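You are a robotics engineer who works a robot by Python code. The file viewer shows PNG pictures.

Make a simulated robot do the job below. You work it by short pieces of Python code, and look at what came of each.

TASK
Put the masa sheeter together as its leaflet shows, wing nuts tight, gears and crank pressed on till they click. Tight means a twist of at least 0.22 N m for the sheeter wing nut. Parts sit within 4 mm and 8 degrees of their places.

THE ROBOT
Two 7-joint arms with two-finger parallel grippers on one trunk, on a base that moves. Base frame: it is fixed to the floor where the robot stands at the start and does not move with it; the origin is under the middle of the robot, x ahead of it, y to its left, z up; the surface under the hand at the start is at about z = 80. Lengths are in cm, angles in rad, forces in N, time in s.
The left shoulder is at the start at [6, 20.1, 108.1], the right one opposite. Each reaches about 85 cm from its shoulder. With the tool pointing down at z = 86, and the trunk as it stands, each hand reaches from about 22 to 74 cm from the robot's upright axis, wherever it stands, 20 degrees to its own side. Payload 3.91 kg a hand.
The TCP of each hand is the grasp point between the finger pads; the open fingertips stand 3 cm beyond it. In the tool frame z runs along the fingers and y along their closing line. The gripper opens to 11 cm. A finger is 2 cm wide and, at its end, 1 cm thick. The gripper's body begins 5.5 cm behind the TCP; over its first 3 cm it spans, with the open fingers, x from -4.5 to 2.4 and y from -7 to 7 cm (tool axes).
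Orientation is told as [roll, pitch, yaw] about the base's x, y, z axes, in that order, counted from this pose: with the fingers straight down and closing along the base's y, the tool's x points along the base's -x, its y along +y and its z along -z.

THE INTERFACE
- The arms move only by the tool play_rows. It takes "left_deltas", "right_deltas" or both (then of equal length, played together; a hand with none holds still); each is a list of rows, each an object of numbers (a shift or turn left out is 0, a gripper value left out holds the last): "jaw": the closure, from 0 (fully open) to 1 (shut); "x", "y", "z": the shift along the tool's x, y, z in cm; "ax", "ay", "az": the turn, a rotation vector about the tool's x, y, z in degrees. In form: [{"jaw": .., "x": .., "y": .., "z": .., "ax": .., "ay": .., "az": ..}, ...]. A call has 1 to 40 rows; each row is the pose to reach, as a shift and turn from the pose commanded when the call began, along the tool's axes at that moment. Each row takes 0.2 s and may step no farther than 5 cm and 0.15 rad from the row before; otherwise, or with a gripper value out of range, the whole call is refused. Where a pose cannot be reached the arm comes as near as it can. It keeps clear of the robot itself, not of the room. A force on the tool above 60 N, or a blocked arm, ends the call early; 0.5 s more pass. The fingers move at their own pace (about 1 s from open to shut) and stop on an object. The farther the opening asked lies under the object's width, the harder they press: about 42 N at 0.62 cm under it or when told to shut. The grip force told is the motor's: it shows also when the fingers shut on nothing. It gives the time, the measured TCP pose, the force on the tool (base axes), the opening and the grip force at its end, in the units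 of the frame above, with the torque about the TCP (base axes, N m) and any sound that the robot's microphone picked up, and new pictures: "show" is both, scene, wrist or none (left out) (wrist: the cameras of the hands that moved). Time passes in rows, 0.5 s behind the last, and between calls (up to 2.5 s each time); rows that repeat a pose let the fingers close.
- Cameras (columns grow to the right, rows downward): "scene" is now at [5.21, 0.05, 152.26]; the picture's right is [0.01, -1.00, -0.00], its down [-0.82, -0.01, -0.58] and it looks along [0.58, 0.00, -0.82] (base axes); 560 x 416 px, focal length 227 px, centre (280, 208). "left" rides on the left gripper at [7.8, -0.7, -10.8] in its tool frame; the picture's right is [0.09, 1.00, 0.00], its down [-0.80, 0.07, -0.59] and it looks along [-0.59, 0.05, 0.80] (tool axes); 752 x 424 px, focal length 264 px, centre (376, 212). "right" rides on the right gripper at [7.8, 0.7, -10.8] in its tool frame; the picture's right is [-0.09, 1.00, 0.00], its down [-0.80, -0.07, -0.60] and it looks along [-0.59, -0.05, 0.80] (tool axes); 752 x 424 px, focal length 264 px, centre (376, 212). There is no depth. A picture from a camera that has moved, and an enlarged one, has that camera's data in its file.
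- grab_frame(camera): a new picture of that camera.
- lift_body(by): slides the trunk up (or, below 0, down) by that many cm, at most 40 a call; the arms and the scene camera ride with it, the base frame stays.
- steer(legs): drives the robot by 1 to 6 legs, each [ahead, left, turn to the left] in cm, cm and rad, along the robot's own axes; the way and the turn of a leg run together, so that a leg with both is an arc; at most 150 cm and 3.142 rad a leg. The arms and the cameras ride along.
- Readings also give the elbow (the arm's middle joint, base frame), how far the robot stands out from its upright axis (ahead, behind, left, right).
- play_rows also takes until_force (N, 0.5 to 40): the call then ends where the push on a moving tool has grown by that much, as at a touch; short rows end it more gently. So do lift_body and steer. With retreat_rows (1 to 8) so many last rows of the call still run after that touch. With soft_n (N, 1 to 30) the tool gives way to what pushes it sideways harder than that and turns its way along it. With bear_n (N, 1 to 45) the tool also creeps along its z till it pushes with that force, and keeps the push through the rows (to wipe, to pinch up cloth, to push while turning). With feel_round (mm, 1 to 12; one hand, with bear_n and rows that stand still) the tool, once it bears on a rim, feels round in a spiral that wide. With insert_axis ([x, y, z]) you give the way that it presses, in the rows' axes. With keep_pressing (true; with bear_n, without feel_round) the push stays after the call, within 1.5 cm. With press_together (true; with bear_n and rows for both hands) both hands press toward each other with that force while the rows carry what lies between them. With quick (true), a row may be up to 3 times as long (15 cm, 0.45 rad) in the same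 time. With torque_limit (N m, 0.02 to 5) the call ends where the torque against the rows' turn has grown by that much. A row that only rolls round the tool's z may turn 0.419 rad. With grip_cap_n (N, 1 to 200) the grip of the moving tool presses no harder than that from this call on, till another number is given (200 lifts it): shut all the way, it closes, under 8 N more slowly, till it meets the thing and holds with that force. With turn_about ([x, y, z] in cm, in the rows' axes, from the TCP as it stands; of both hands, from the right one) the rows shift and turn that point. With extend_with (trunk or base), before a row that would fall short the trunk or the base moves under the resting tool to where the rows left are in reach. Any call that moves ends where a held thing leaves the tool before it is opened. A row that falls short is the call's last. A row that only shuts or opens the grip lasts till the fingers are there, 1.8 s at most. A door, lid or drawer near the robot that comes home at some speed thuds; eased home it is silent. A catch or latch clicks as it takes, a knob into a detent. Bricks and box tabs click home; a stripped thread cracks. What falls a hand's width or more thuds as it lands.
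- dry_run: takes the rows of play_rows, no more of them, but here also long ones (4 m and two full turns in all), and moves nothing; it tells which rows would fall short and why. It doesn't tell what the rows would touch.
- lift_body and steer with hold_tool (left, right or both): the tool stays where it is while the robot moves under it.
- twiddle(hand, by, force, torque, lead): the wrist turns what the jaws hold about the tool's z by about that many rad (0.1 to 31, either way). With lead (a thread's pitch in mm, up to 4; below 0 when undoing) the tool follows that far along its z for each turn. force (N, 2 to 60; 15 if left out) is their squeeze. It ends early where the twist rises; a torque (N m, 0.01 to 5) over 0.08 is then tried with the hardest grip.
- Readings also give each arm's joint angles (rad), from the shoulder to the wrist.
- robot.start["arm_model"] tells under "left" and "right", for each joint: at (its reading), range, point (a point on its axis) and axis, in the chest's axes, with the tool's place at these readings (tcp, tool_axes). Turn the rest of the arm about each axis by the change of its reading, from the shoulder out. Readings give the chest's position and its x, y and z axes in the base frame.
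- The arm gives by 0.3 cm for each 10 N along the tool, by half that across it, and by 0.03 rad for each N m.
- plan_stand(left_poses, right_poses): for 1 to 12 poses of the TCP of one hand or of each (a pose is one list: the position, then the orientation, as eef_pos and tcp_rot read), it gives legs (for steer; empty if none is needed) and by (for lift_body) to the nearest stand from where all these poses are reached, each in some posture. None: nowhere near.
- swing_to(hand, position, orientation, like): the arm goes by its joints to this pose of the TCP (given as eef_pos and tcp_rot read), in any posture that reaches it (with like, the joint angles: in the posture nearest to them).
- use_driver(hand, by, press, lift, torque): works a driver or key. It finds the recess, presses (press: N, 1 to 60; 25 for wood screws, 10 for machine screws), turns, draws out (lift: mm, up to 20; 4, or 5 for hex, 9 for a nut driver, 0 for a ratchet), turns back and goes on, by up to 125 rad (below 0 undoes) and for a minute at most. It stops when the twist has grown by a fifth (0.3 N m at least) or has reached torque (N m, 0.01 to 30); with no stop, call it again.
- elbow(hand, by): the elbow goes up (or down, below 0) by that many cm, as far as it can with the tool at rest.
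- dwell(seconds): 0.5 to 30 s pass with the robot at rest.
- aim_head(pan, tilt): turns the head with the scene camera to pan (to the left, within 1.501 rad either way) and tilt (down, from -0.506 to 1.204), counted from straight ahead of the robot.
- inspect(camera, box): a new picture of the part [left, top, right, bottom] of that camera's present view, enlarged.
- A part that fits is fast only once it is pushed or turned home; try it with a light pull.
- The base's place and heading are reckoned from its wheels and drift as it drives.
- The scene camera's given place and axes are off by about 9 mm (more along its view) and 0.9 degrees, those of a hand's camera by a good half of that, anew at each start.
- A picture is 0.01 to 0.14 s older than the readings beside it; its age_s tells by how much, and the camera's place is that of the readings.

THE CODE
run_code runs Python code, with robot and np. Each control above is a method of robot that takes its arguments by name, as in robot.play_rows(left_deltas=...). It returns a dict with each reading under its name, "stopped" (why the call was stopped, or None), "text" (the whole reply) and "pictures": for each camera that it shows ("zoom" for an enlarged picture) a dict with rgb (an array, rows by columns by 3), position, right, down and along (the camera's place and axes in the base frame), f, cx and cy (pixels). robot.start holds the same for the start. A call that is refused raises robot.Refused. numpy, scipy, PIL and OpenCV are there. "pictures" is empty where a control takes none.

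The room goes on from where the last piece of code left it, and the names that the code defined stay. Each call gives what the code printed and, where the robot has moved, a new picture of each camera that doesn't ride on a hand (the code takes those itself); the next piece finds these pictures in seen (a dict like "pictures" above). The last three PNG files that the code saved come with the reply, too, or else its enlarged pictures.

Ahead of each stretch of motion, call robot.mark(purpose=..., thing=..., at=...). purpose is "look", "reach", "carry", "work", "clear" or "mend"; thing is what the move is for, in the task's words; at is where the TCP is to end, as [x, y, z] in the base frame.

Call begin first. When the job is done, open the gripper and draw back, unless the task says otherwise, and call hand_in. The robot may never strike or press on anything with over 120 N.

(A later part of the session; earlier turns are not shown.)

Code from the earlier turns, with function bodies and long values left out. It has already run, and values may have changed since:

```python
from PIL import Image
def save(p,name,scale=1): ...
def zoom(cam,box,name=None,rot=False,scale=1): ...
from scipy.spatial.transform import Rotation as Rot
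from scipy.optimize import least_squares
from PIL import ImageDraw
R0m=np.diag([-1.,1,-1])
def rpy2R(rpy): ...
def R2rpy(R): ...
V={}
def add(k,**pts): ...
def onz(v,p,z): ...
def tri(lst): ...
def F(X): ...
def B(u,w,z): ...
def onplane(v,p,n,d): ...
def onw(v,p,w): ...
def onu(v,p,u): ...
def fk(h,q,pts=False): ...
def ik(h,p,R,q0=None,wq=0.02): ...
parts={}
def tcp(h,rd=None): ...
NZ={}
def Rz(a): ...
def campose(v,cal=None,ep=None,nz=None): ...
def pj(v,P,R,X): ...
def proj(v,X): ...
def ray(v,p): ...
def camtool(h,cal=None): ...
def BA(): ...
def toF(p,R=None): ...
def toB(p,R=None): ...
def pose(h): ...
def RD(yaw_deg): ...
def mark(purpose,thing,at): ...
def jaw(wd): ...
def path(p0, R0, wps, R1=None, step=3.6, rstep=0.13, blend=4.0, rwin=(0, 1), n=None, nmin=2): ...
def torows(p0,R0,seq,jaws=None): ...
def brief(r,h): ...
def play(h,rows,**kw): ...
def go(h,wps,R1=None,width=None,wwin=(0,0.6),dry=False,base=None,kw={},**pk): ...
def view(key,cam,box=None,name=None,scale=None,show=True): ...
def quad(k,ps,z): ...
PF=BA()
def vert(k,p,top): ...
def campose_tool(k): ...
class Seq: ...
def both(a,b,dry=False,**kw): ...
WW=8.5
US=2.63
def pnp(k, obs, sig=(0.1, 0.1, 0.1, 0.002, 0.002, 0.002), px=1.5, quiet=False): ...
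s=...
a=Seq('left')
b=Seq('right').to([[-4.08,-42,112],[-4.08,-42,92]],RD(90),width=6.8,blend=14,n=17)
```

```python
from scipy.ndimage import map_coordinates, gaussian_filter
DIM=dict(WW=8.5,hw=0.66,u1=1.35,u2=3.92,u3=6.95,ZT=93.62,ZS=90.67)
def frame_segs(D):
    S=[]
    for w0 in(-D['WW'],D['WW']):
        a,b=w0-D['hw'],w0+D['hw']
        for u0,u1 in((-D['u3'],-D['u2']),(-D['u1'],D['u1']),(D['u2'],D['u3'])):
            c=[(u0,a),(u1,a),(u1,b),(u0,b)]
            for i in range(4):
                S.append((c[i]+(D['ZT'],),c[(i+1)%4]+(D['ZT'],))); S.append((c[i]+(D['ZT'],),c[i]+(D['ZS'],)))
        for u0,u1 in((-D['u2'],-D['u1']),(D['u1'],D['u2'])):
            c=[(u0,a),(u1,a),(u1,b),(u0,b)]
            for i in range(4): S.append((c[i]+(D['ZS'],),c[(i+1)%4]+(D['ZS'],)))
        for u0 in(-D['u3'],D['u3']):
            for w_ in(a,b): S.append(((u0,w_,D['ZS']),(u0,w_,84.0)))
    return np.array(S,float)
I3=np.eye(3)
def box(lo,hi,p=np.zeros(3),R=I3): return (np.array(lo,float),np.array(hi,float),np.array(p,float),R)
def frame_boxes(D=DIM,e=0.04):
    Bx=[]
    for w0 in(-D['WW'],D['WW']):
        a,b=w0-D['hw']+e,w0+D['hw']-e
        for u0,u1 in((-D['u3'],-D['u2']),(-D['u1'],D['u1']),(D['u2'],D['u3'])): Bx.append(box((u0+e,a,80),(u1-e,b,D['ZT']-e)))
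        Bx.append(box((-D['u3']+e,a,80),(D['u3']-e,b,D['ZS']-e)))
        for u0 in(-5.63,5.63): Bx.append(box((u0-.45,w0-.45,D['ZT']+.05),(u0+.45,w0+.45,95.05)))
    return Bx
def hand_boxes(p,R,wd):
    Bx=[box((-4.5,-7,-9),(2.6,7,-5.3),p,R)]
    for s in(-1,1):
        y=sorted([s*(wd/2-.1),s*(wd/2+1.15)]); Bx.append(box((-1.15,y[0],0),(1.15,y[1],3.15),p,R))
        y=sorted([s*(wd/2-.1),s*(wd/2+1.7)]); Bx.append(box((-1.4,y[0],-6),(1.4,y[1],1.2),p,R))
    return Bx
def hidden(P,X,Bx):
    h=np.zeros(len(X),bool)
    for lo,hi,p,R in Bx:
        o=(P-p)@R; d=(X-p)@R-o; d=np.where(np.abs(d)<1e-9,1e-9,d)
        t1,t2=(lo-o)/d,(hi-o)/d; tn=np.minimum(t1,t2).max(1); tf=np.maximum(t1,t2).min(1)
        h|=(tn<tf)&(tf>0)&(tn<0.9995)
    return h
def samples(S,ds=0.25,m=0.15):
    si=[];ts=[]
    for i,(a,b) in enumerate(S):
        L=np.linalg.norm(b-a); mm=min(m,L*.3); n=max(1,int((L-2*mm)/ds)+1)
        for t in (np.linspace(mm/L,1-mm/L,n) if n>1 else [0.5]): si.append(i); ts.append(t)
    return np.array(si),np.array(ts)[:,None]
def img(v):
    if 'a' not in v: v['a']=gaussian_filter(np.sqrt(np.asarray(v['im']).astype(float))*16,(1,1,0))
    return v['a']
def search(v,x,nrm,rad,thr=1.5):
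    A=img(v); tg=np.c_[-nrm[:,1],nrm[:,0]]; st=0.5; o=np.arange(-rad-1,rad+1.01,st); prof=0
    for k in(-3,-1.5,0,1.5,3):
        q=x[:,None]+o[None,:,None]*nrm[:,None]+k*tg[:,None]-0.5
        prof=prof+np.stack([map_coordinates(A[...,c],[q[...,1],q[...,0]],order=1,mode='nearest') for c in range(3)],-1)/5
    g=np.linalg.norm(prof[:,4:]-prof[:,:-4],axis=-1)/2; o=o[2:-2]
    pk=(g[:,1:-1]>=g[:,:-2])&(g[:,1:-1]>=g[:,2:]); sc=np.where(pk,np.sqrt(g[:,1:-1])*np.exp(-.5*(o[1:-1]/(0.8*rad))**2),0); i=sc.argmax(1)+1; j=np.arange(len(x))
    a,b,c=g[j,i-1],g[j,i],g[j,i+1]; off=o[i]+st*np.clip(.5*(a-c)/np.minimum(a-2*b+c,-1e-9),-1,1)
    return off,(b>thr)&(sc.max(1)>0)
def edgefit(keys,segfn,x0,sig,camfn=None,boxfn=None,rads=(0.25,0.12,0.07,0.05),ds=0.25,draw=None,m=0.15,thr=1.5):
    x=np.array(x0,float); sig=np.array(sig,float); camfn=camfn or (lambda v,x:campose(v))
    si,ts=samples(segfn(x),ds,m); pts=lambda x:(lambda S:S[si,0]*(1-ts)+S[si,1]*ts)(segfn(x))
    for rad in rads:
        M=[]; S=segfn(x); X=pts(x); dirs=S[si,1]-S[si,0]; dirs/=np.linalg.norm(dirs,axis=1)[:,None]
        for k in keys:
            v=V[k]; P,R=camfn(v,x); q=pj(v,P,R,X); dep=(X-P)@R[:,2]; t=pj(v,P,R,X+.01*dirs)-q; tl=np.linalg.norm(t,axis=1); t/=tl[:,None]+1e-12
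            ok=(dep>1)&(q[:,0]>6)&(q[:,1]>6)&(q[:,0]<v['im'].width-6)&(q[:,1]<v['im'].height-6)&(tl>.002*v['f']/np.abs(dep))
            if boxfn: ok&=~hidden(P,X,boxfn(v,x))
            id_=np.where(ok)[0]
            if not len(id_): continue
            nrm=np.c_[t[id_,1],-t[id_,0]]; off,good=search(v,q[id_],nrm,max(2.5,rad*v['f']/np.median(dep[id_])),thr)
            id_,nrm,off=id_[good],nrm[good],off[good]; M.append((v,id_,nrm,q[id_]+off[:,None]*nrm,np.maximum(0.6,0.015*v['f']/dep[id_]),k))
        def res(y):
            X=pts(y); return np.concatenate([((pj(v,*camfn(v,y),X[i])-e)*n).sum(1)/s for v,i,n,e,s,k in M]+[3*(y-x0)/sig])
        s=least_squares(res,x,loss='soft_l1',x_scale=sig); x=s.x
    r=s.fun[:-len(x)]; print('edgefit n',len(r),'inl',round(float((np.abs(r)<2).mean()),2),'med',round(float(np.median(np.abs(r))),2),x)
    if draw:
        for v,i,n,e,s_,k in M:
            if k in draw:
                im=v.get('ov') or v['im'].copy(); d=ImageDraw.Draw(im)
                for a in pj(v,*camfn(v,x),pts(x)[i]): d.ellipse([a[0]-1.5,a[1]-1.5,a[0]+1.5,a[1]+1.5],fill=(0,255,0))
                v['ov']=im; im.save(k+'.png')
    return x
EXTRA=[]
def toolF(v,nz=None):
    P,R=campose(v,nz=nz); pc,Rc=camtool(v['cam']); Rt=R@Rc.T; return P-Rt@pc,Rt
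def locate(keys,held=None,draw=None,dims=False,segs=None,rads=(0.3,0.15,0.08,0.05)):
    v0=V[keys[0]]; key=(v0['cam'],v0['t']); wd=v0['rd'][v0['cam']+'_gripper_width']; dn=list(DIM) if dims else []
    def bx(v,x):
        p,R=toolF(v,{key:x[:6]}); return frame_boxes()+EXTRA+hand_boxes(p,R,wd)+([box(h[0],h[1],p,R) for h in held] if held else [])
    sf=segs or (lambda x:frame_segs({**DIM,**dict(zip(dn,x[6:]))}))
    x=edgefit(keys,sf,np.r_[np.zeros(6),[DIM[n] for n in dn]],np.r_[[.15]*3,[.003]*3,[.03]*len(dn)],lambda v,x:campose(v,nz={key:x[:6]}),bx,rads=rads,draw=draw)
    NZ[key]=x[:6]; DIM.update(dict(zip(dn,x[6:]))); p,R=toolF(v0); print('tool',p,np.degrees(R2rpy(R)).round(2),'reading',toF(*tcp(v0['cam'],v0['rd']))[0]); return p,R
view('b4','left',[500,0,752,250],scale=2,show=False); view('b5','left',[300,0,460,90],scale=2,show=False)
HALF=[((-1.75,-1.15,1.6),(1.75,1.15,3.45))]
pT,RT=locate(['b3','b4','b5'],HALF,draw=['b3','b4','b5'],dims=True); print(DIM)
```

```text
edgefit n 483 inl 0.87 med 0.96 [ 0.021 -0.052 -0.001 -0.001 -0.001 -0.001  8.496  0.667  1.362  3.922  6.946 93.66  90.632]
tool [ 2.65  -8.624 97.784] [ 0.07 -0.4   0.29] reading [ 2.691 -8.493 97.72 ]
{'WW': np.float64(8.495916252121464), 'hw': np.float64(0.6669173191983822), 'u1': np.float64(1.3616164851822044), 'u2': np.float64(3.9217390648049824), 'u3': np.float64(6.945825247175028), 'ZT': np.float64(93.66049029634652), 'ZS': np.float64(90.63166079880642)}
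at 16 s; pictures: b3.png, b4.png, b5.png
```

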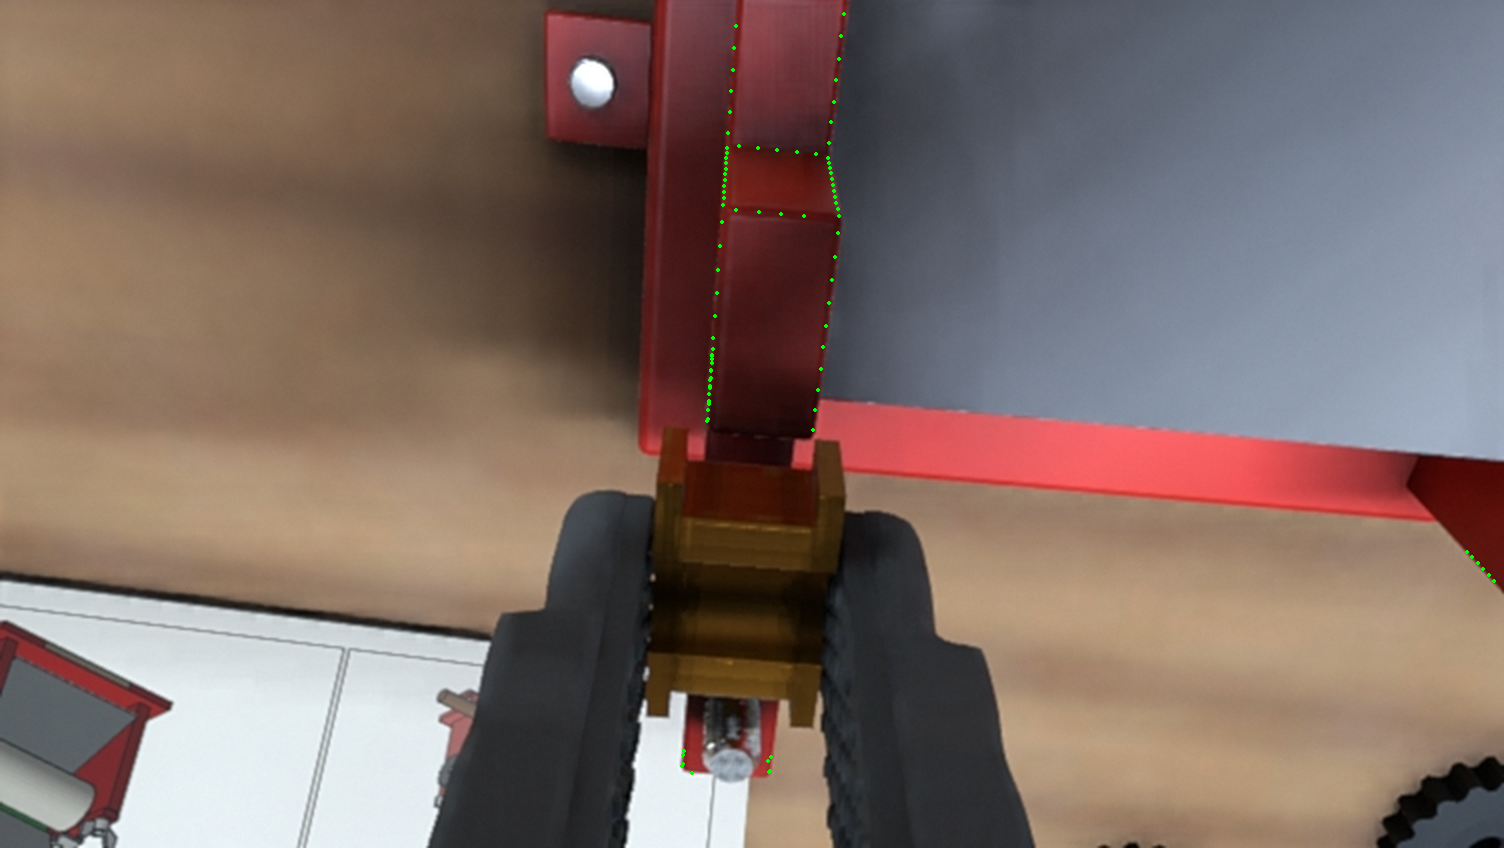

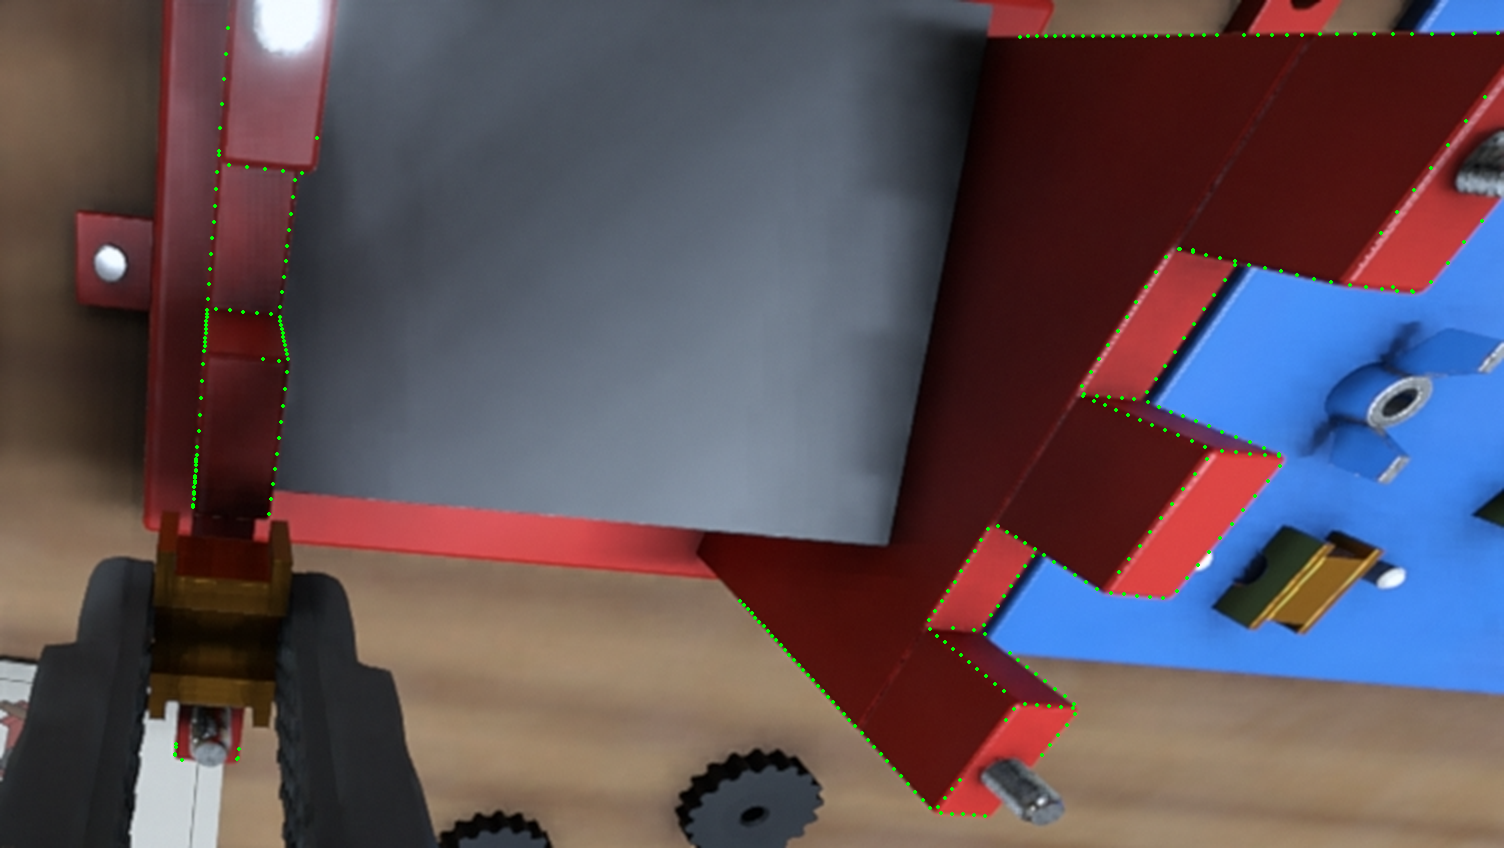

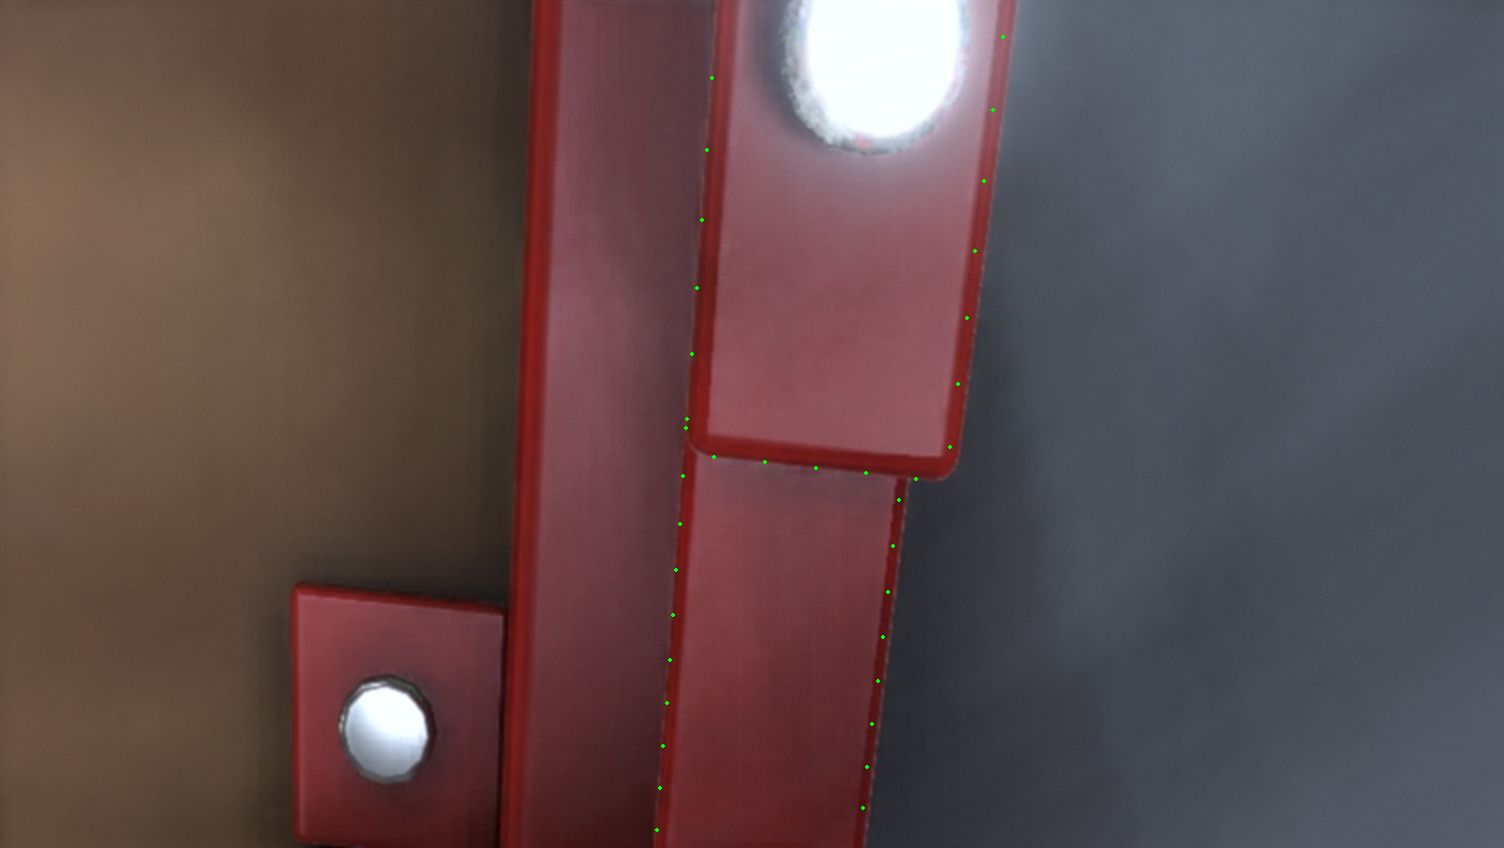

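```python
HD=dict(L=1.59,Wd=1.045,H=1.47,bl=1.19,g=0.74,r=0.64)
def half_local(D,lower):
    # origin: middle of the top face; x along its length, z up
    L,Wd,H,bl,g,r=[D[k] for k in('L','Wd','H','bl','g','r')]; S=[]
    for sx in(-1,1):
        for sy in(-1,1):
            for z in(0,-H):
                S+=[((sx*L,sy*g,z),(sx*L,sy*Wd,z)),((sx*L,sy*g,z),(sx*bl,sy*g,z))]
            S+=[((sx*L,sy*Wd,0),(sx*(r if lower else 0),sy*Wd,0)),((sx*L,sy*Wd,-H),(sx*(0 if lower else r),sy*Wd,-H))]
            S+=[((sx*L,sy*Wd,0),(sx*L,sy*Wd,-H)),((sx*L,sy*g,0),(sx*L,sy*g,-H))]
        for z in(0,-H): S.append(((sx*bl,-g,z),(sx*bl,g,z)))
        if lower: S.append(((sx*r,-Wd,0),(sx*r,Wd,0)))
    return np.array(S,float)
def half_boxes(p,R,D=HD,e=0.03):
    L,Wd,H,bl,g=[D[k] for k in('L','Wd','H','bl','g')]
    return [box((-bl+e,-g,-H+e),(bl-e,g,-e),p,R),box((-L+e,g+e,-H+e),(L-e,Wd-e,-e),p,R),box((-L+e,-Wd+e,-H+e),(L-e,-g-e,-e),p,R)]
def fit_half(keys,p0,R0,lower,sig=(.2,.2,.2,.02,.02,.02),dims=False,draw=None,rads=(0.2,0.1,0.06,0.04),hand=True):
    dn=list(HD) if dims else []
    pr=lambda x:(p0+x[:3],Rot.from_rotvec(x[3:6]).as_matrix()@R0)
    def sf(x):
        p,R=pr(x); return half_local({**HD,**dict(zip(dn,x[6:]))},lower)@R.T+p
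    def bx(v,x):
        b=half_boxes(*pr(x),D={**HD,**dict(zip(dn,x[6:]))})
        if v['cam']!='scene' and hand: b+=hand_boxes(*toolF(v),v['rd'][v['cam']+'_gripper_width']+0.3)
        return b
    x=edgefit(keys,sf,np.r_[np.zeros(6),[HD[n] for n in dn]],np.r_[sig,[.05]*len(dn)],None,bx,rads=rads,ds=0.1,m=0.08,draw=draw,thr=1.0)
    HD.update(dict(zip(dn,x[6:]))); p,R=pr(x); print('half',p,Rot.from_matrix(R).as_euler('xyz',degrees=True).round(2)); return p,R
view('b6','left',[312,130,437,220],scale=2,show=False)
pH,RH=fit_half(['b6'],pT+RT@np.array([0,0,1.8]),RT@R0m,True,sig=(.2,.1,.1,.01,.02,.01),dims=True,draw=['b6']); print(HD, RT.T@(pH-pT))
```

```text
edgefit n 227 inl 0.99 med 0.26 [-0.121  0.002  0.007 -0.003 -0.001 -0.006  1.596  1.054  1.479  1.211  0.749  0.638]
half [ 2.541 -8.619 95.991] [-0.11 -0.47 -0.02]
{'L': np.float64(1.5961406092005892), 'Wd': np.float64(1.0537286385494846), 'H': np.float64(1.4789704403821102), 'bl': np.float64(1.211218740623614), 'g': np.float64(0.7494511986458601), 'r': np.float64(0.6376047926147217)} [0.121 0.003 1.792]
at 16 s; pictures: b6.png
```

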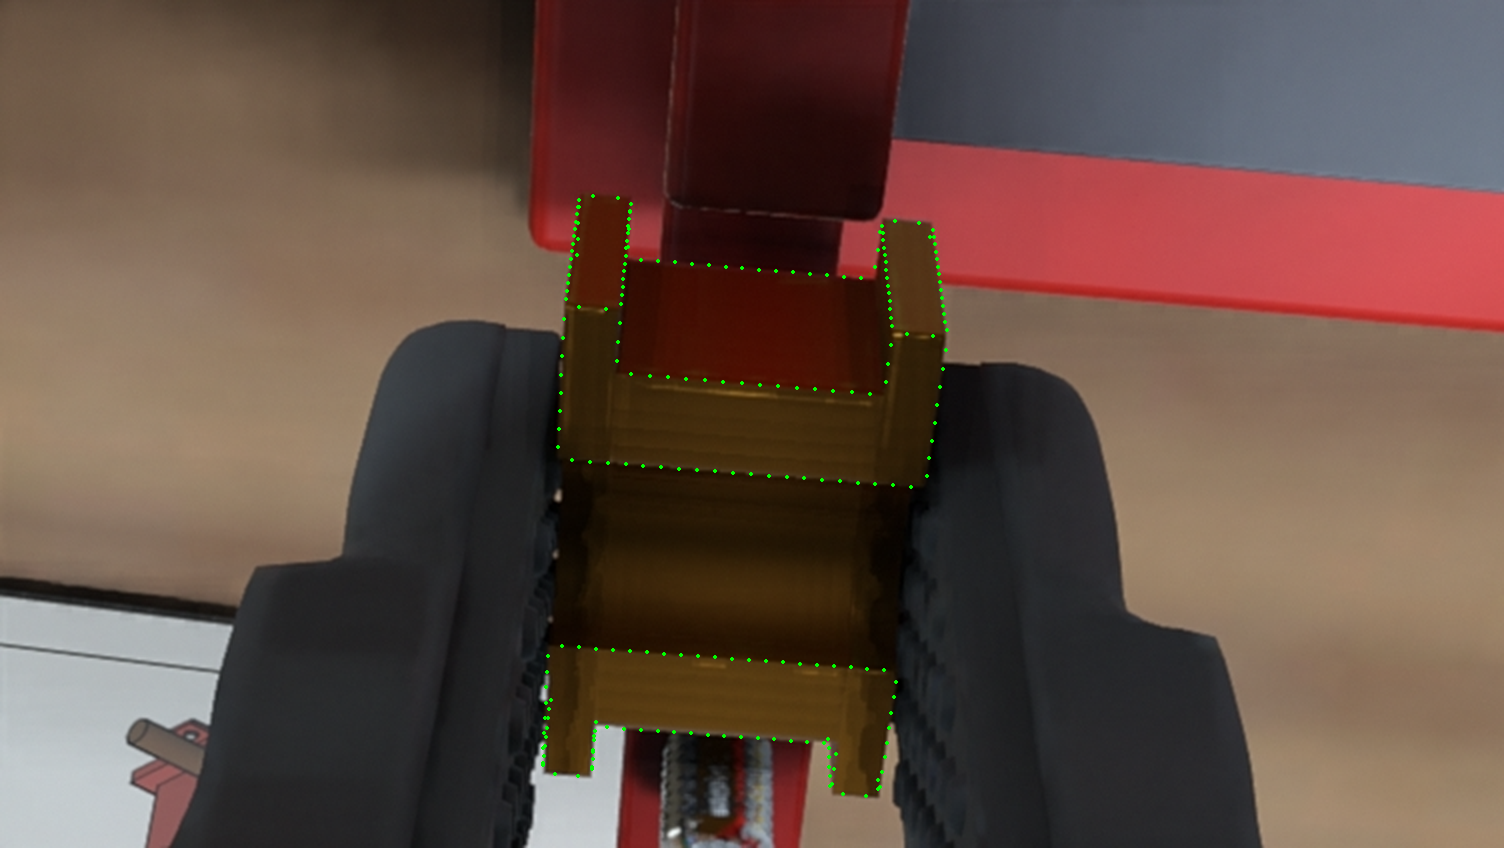

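```python
US=(DIM['u1']+DIM['u2'])/2; WW=DIM['WW']; ZT=93.66; ZS=90.66
def tool_for(pT,RT,pO,RO,pG,RG=I3):
    R=RG@RO.T@RT; return np.asarray(pG)-R@(RT.T@(pO-pT)),R
def descend(h,base,pg,Rg,hts,force=4,axis=np.array([0,0,1.]),**kw):
    s=Seq(h,base); s.seq=[(pg+axis*z,Rg) for z in hts]; s.j=[None]*len(hts); return s.run(until_force=force,**kw)
def seat_lower(pT,RT,pH,RH,u,w):
    pg,Rg=tool_for(pT,RT,pH,RH,[u,w,ZS+HD['H']]); h0=pH[2]-ZS-HD['H']
    mark('carry','lower bearing half',pg)
    r=descend('left',(pT,RT),pg,Rg,[(h0+3.3)/2,3.3,3.1,2.9,2.65,2.25,1.75,1.25,0.8,0.45,0.2,0.05,-0.08])
    print('goal',pg); return r
r=seat_lower(pT,RT,pH,RH,US,-WW)
def looks(pre,side,hand='left'):
    view(pre+'a',hand,[290,60,460,240],scale=2,show=False); view(pre+'b',hand,[500,0,752,250] if side<0 else [0,0,252,250],scale=2,show=False); view(pre+'c',hand,[312,130,437,220],scale=2,show=False)
looks('c',-1); pT,RT=locate(['ca','cb'],HALF); pH,RH=fit_half(['cc'],pT+RT@np.array([0.12,0,1.8]),RT@R0m,True,sig=(.2,.1,.2,.01,.02,.01),draw=['cc'])
```

```text
t=18.6 left F=[ 2.7  -8.38 95.67] rpy=[0.1 0.2 0.4] w=2.08 g=5.9 f=[ 0.5 -1.  -0.8] m=[0.01 0.01 0.02] q=[-0.695, 1.107, 0.082, 1.15, -0.361, 1.157, 0.948] stop=stopped in row 9 (left hand): the force on the tool changed by as much as was asked; the commanded pose now lies on the row's line, as far along as the tool got ["left joints allow a turn about the tool's z of: [4.189, -2.618]", "stopped in row 9 (left hand): the force on the tool changed by as much as was asked; the commanded pose now lies on the row's line, as far along as the tool got"]
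goal [ 2.765 -8.504 93.931]
edgefit n 410 inl 0.9 med 0.8 [-0.047 -0.026  0.053  0.002  0.002 -0.001]
tool [ 2.742 -8.446 95.751] [0.23 0.1  0.28] reading [ 2.702 -8.382 95.67 ]
edgefit n 217 inl 1.0 med 0.23 [ 0.003  0.004  0.002 -0.003 -0.003 -0.004]
half [ 2.622 -8.435 93.953] [ 0.07 -0.06  0.08]
at 19 s; pictures: scene, cc.png
```

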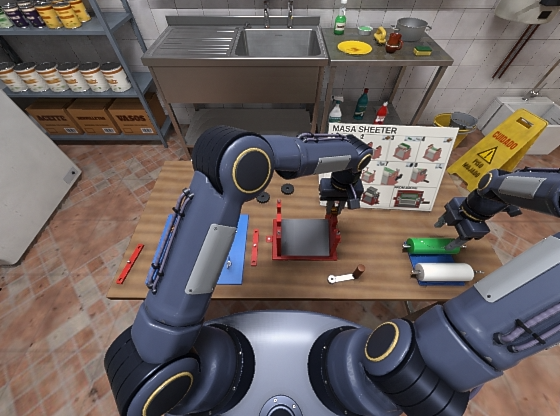

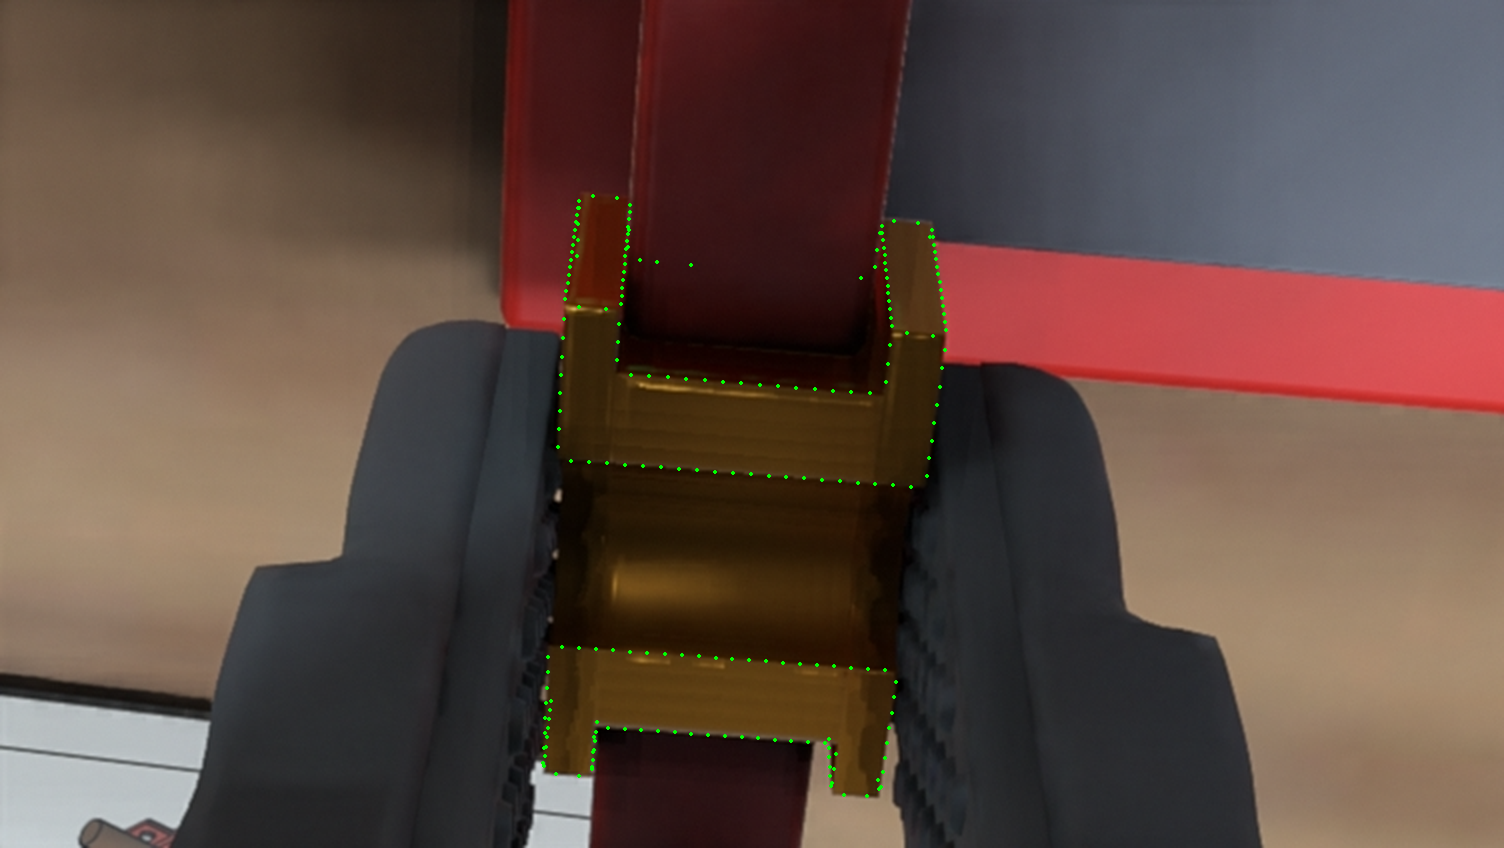

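```python
pg,Rg=tool_for(pT,RT,pH,RH,[US,-WW,ZS+HD['H']])
r=descend('left',(pT,RT),pg,Rg,[1.55,1.15,0.75,0.42,0.2,0.05,-0.08],force=6)
looks('c',-1); pT,RT=locate(['ca','cb'],HALF); pH,RH=fit_half(['cc'],pT+RT@np.array([0.12,0,1.8]),RT@R0m,True,sig=(.2,.1,.2,.01,.02,.01))
```

```text
t=20.4 left F=[ 2.74 -8.41 93.82] rpy=[0.2 0.1 0.4] w=2.08 g=6.2 f=[ 3.1 -0.1 -0.2] m=[-0.02 -0.03 -0.04] q=[-0.689, 1.131, 0.075, 1.166, -0.367, 1.117, 0.953] stop=None ["left joints allow a turn about the tool's z of: [4.189, -2.618]"]
edgefit n 419 inl 0.88 med 0.86 [-0.03  -0.093  0.183  0.004  0.    -0.   ]
tool [ 2.748 -8.442 93.965] [0.31 0.01 0.32] reading [ 2.745 -8.415 93.82 ]
edgefit n 175 inl 0.99 med 0.46 [-0.015  0.002  0.034  0.     0.004 -0.002]
half [ 2.612 -8.431 92.199] [0.33 0.21 0.22]
at 20 s; pictures: scene, 071_zoom.png, 072_zoom.png, 073_zoom.png
```

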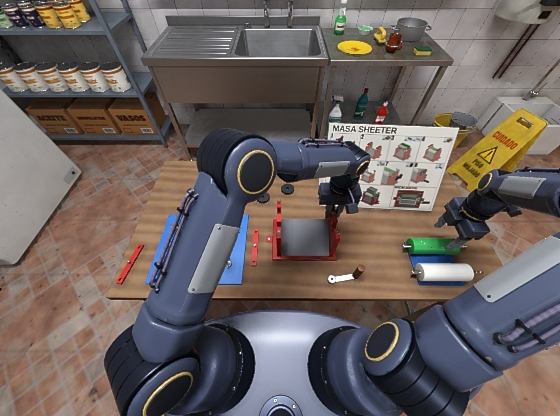

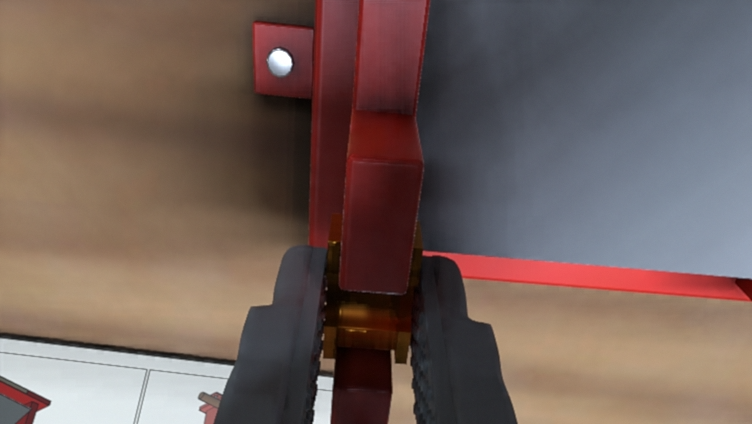

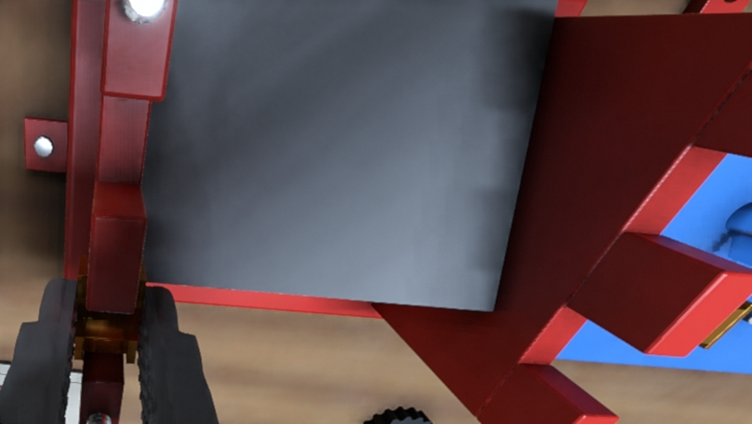

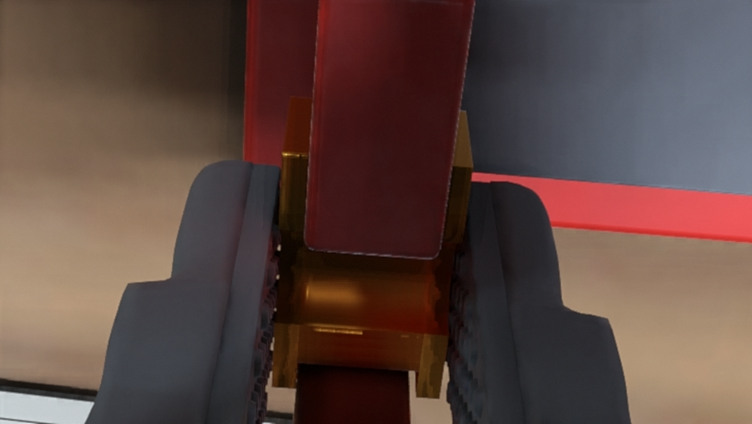

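```python
def out(k,name='o.png',sc=0.6,ov=True):
    im=V[k].get('ov',V[k]['im']) if ov else V[k]['im']; im.resize((int(im.width*sc),int(im.height*sc)),Image.LANCZOS).save(name)
_ef=edgefit
def edgefit(*a,**k):
    sv=Image.Image.save
    Image.Image.save=lambda *x,**y:None
    try: return _ef(*a,**k)
    finally: Image.Image.save=sv
parts['L2']=(np.array([2.05,34.35]),-11); parts['L3']=(np.array([5.75,40.3]),1.1); parts['L4']=(np.array([3.3,45.7]),19.8); parts['U4']=(np.array([5.88,28.13]),-0.9)
for n in('U1','U2','U3'):
    X=np.array([PF[n+b] for b in 'abcd']); d=X[3]-X[0]+X[2]-X[1]; parts[n]=(X.mean(0)[:2],np.degrees(np.arctan2(d[1],d[0])))
def leave_to(base,xy,z,yaw,wd=3.3,thing='lower bearing half',hz=101.0,w2=None):
    s=Seq('left',base).grip(wd); mark('reach',thing,[xy[0],xy[1],z])
    mid=[(xy[0]+s.p[0])/2,min(xy[1]-6,19),hz]
    s.to([[s.p[0],s.p[1],hz],mid,[xy[0],xy[1],max(z+4,92)],[xy[0],xy[1],z]],RD(yaw),blend=[2.8,6,4.5],rwin=(0.25,0.85),width=w2,w0=0.3)
    return s
c,y=parts['L2']
s=leave_to((pT,RT),c,83.92,y).grip(0); s.run()
view('d','left',scale=1.5,show=False); out('d',sc=1)
```

```text
t=27.0 left F=[ 2.1  34.39 83.85] rpy=[  0.    0.3 -10.9] w=2.08 g=13.1 f=[ 0.4 -1.2  1.4] m=[-0.1  -0.02 -0.01] q=[0.127, 0.744, -0.087, 1.819, -0.538, 0.585, 0.08] stop=None ["left joints allow a turn about the tool's z of: [3.491, -4.189]"]
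at 27 s; pictures: scene, o.png
```

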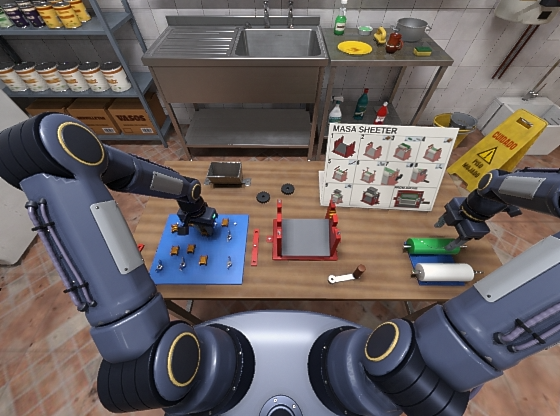

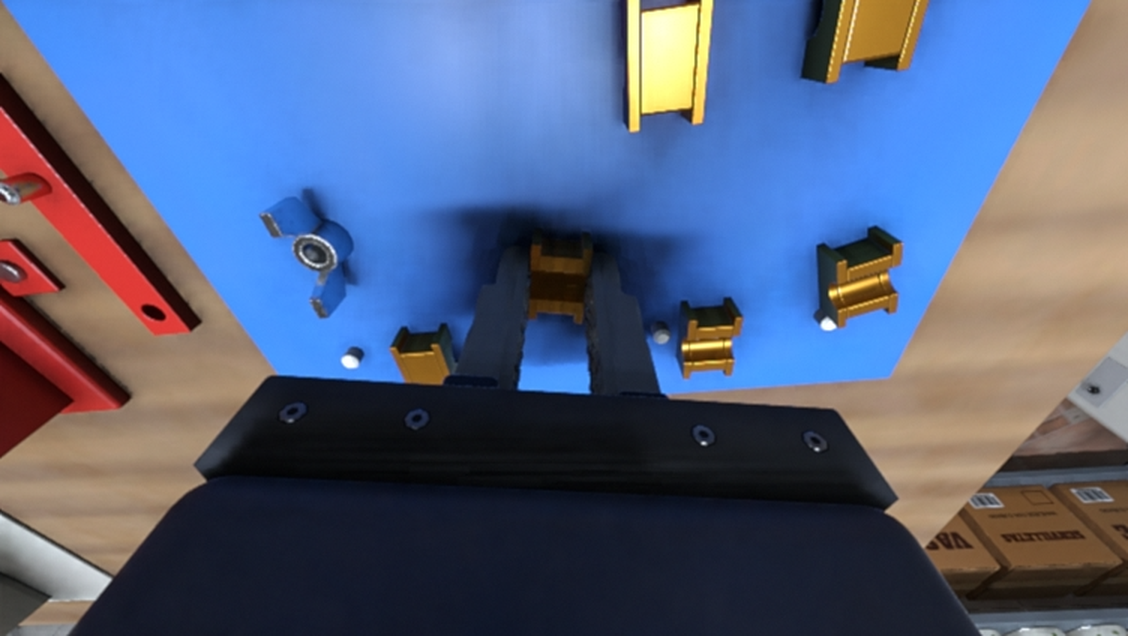

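```python
view('d2','left',[420,135,620,265],scale=2,show=False)
pnp('d',[('d',PF[n],p) for n,p in dict(n1=(314,251),b1F=(153,312),p1=(350,360),p3=(660,335),p4=(828,323),U2d=(629,131),U2c=(703,123),U3c=(909,69),U3d=(827,82)).items()])
for n in('L3','L4'):
    c,y=parts[n]; p,R=fit_half(['d2'],np.r_[c,82.07],Rz(np.radians(y)),True,sig=(.2,.2,.02,.002,.002,.03),draw=['d2']); parts[n]=(p[:2],np.degrees(np.arctan2(R[1,0],R[0,0])))
print(onz('d',(660,335),81.2),onz('d',(828,323),81.2),PF['p3'],PF['p4'])
out('d2','d2.png',0.7)
def carry(u,w,z,thing,hz=101.5,yaw=0):
    a=Seq('left'); mark('carry',thing,[u,w,z-3.8])
    a.to([a.p+[0,0,11],[(a.p[0]+u)/2,min(a.p[1]-7,20),hz],[u,w,hz],[u,w,z]],RD(yaw),blend=[6,6,3.5],rwin=(0.12,0.8)).run()
def aim(side,lower=True,dz=1.8):
    looks('c',side); pT,RT=locate(['ca','cb'],HALF); pH,RH=fit_half(['cc'],pT+RT@np.array([0.,0,dz]),RT@R0m,lower,sig=(.25,.1,.2,.01,.03,.01),draw=['cc']); print('in hand',RT.T@(pH-pT)); out('cc'); return pT,RT,pH,RH
carry(-US,-WW,97.5,'lower bearing half'); pT,RT,pH,RH=aim(-1)
```

```text
pnp [ 0.082 -0.024 -0.03 ] [-0.17  -0.281  1.17 ] res [-0.4  0.4  0.1 -0.3  0.5  0.3  1.  -0.2  0.6 -0.5 -0.1  0.7 -0.4 -0.2 -0.1 -0.8 -0.5  0.8]
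edgefit n 245 inl 1.0 med 0.41 [ 0.098  0.097 -0.042 -0.     0.001 -0.02 ]
half [ 5.848 40.397 82.028] [-0.    0.03 -0.03]
edgefit n 241 inl 1.0 med 0.38 [ 0.08   0.136 -0.03  -0.     0.    -0.048]
half [ 3.38  45.836 82.04 ] [-0.02  0.02 17.03]
[ 5.483 38.406 81.2  ] [ 5.566 45.425 81.2  ] [ 5.516 38.461 81.15 ] [ 5.577 45.476 81.157]
t=31.7 left F=[-2.7  -8.46 97.46] rpy=[-0.1  0.2 -0.2] w=2.07 g=8.5 f=[ 0.8  0.3 -0.8] m=[-0.01  0.02 -0.02] q=[-0.754, 0.991, 0.112, 1.342, -0.365, 1.105, 1.049] stop=None ["left joints allow a turn about the tool's z of: [4.363, -2.793]"]
edgefit n 485 inl 0.85 med 1.03 [0.053 0.001 0.157 0.001 0.001 0.001]
tool [-2.836 -8.528 97.612] [ 0.02  0.11 -0.1 ] reading [-2.705 -8.457 97.46 ]
edgefit n 227 inl 0.99 med 0.23 [-0.046  0.004  0.001 -0.001 -0.003 -0.005]
half [-2.886 -8.524 95.813] [-0.04 -0.04 -0.39]
in hand [0.046 0.004 1.799]
at 32 s; pictures: scene, d2.png, o.png
```

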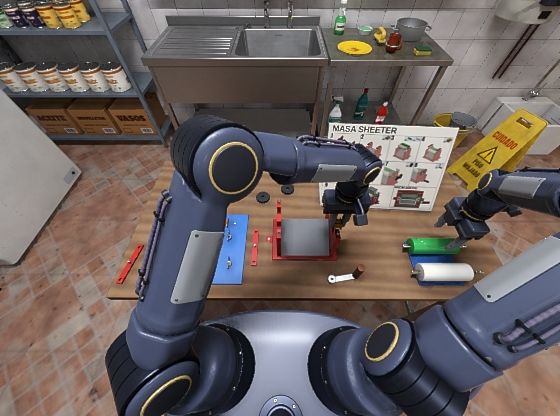

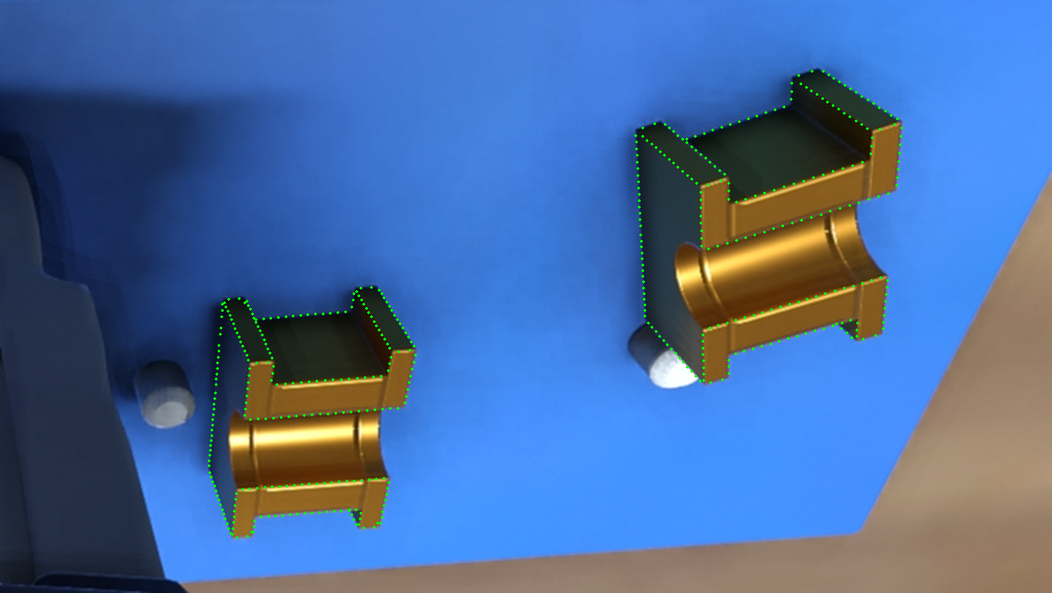

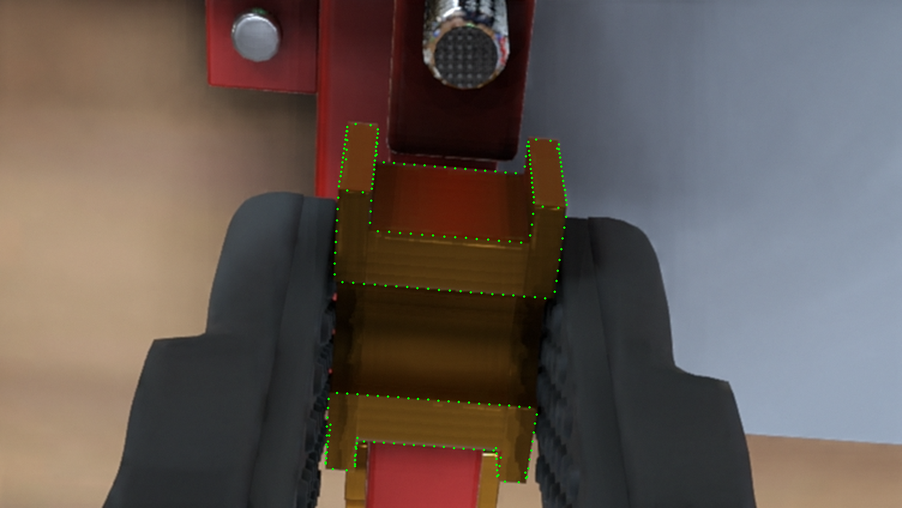

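```python
def seat_lower(pT,RT,pH,RH,u,w):
    pg,Rg=tool_for(pT,RT,pH,RH,[u,w,ZS+HD['H']]); h0=pH[2]-ZS-HD['H']
    mark('carry','lower bearing half',pg)
    r=descend('left',(pT,RT),pg,Rg,[h0-0.12,3.3,3.1,2.9,2.65,2.25,1.75,1.25,0.8,0.45,0.2,0.05,-0.08],force=7)
    print('goal',pg); return r
def check(side,dx,dz=1.8,lower=True):
    looks('c',side); pT,RT=locate(['ca','cb'],HALF); pH,RH=fit_half(['cc'],pT+RT@np.array([dx,0,dz]),RT@R0m,lower,sig=(.2,.1,.2,.01,.02,.01),draw=['cc']); out('cc'); return pT,RT,pH,RH
r=seat_lower(pT,RT,pH,RH,-2.63,-8.49); pT,RT,pH,RH=check(-1,0.05)
```

```text
t=34.6 left F=[-2.49 -8.52 93.8 ] rpy=[-0.1  0.2 -0.2] w=2.07 g=8.4 f=[ 0.   0.1 -0.1] m=[ 0.    0.   -0.01] q=[-0.742, 1.051, 0.096, 1.36, -0.377, 1.025, 1.052] stop=None ["left joints allow a turn about the tool's z of: [4.363, -2.793]"]
goal [-2.58  -8.495 93.938]
edgefit n 417 inl 0.87 med 0.98 [ 0.073 -0.016 -0.004  0.003 -0.003  0.003]
tool [-2.479 -8.507 93.871] [0.07 0.04 0.03] reading [-2.493 -8.517 93.8  ]
edgefit n 202 inl 0.95 med 0.54 [ 0.06   0.004 -0.065 -0.001  0.001 -0.004]
half [-2.47  -8.501 92.005] [ 0.    0.1  -0.21]
at 35 s; pictures: scene, o.png
```

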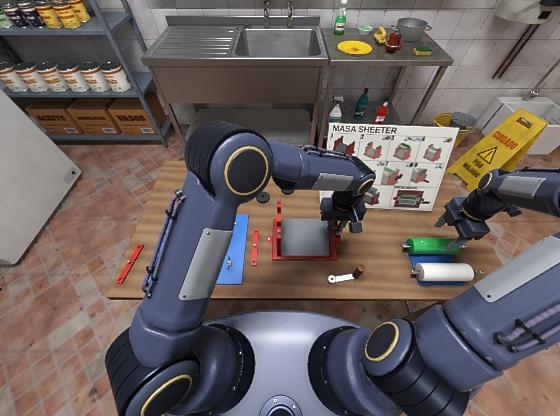

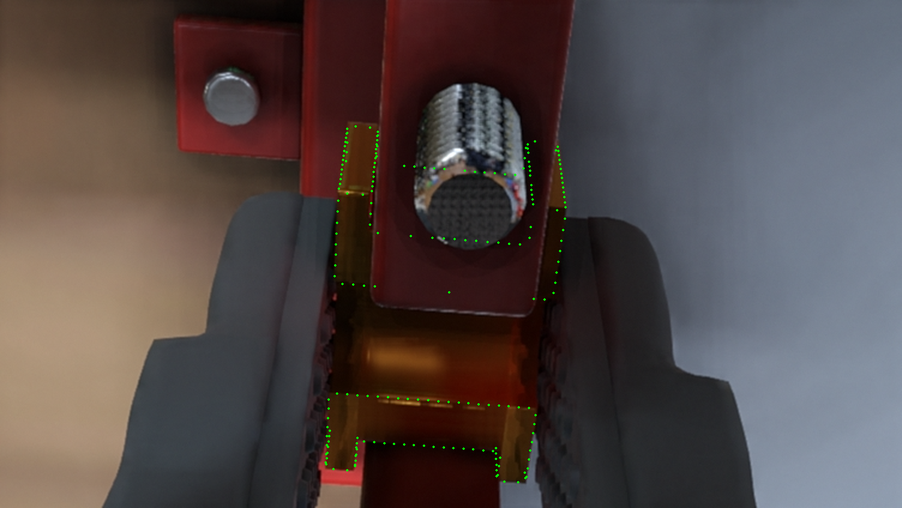

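```python
s=leave_to((pT,RT),[5.82+1.3,40.37],83.95,0).grip(0); s.run()
view('d','left',[280,110,480,230],scale=1.5,show=False); out('d',sc=0.8)
```

```text
t=42.0 left F=[ 6.86 40.38 83.9 ] rpy=[-0.3  0.1  0.3] w=2.07 g=10.7 f=[0.1 0.5 4.6] m=[ 0.01  0.03 -0.02] q=[0.244, 0.803, -0.079, 1.576, -0.428, 0.707, 0.038] stop=None ["left joints allow a turn about the tool's z of: [3.491, -4.014]"]
at 42 s; pictures: scene, o.png
```

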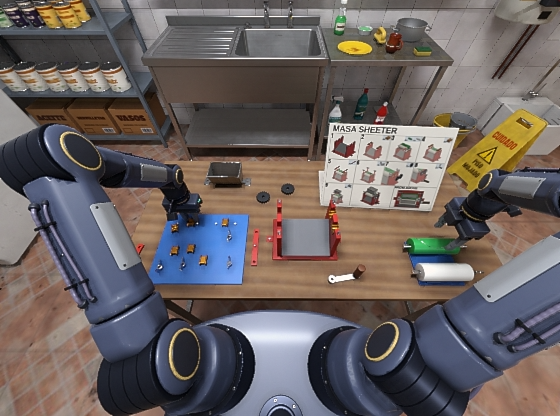

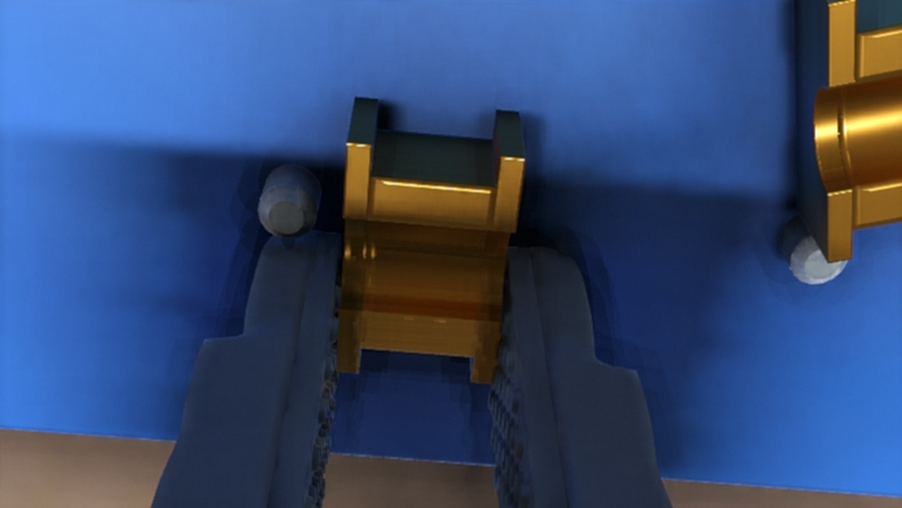

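```python
def carry(u,w,z,thing,hz=101.0,yaw=0):
    a=Seq('left'); mark('carry',thing,[u,w,z-3.8])
    if w<0: a.to([a.p+[0,0,11],[(a.p[0]+u)/2,min(a.p[1]-7,20),hz],[u,w,hz],[u,w,z]],RD(yaw),blend=[6,6,3.5],rwin=(0.12,0.8)).run()
    else: a.to([a.p+[0,0,11],[(a.p[0]+u)/2,min(a.p[1]-7,20),hz],[u,w,hz],[u,w,z]],RD(yaw),blend=[6,6,3.3],rwin=(0.15,0.8),step=3.2).run()
def aim(side,lower=True,dz=1.8,dx=0):
    global HALF
    HALF=[((dx-1.75,-1.15,dz-.2),(dx+1.75,1.15,dz+1.65))]
    looks('c',side); pT,RT=locate(['ca','cb'],HALF); pH,RH=fit_half(['cc'],pT+RT@np.array([dx,0,dz]),RT@R0m,lower,sig=(.25,.1,.2,.01,.03,.01),draw=['cc']); print('in hand',RT.T@(pH-pT)); out('cc'); return pT,RT,pH,RH
carry(US+1.05,WW,97.55,'lower bearing half'); pT,RT,pH,RH=aim(1,dx=1.05)
```

```text
t=46.2 left F=[ 3.72  8.55 97.23] rpy=[-0.1 -0.1 -0.2] w=2.07 g=10.4 f=[-0.2  0.4 -1.1] m=[-0.01  0.01  0.01] q=[-0.44, 0.771, 0.051, 1.567, -0.407, 1.009, 0.74] stop=None ["left joints allow a turn about the tool's z of: [4.189, -3.316]"]
edgefit n 261 inl 0.84 med 0.7 [-0.048 -0.02   0.079 -0.003 -0.004  0.001]
tool [ 3.688  8.622 97.146] [-0.38 -0.15 -0.13] reading [ 3.721  8.555 97.23 ]
edgefit n 225 inl 0.97 med 0.37 [-0.071  0.007 -0.003  0.001  0.003 -0.003]
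half [ 2.571  8.62  95.34 ] [-0.34  0.   -0.27]
in hand [1.121 0.007 1.803]
at 46 s; pictures: scene, o.png
```

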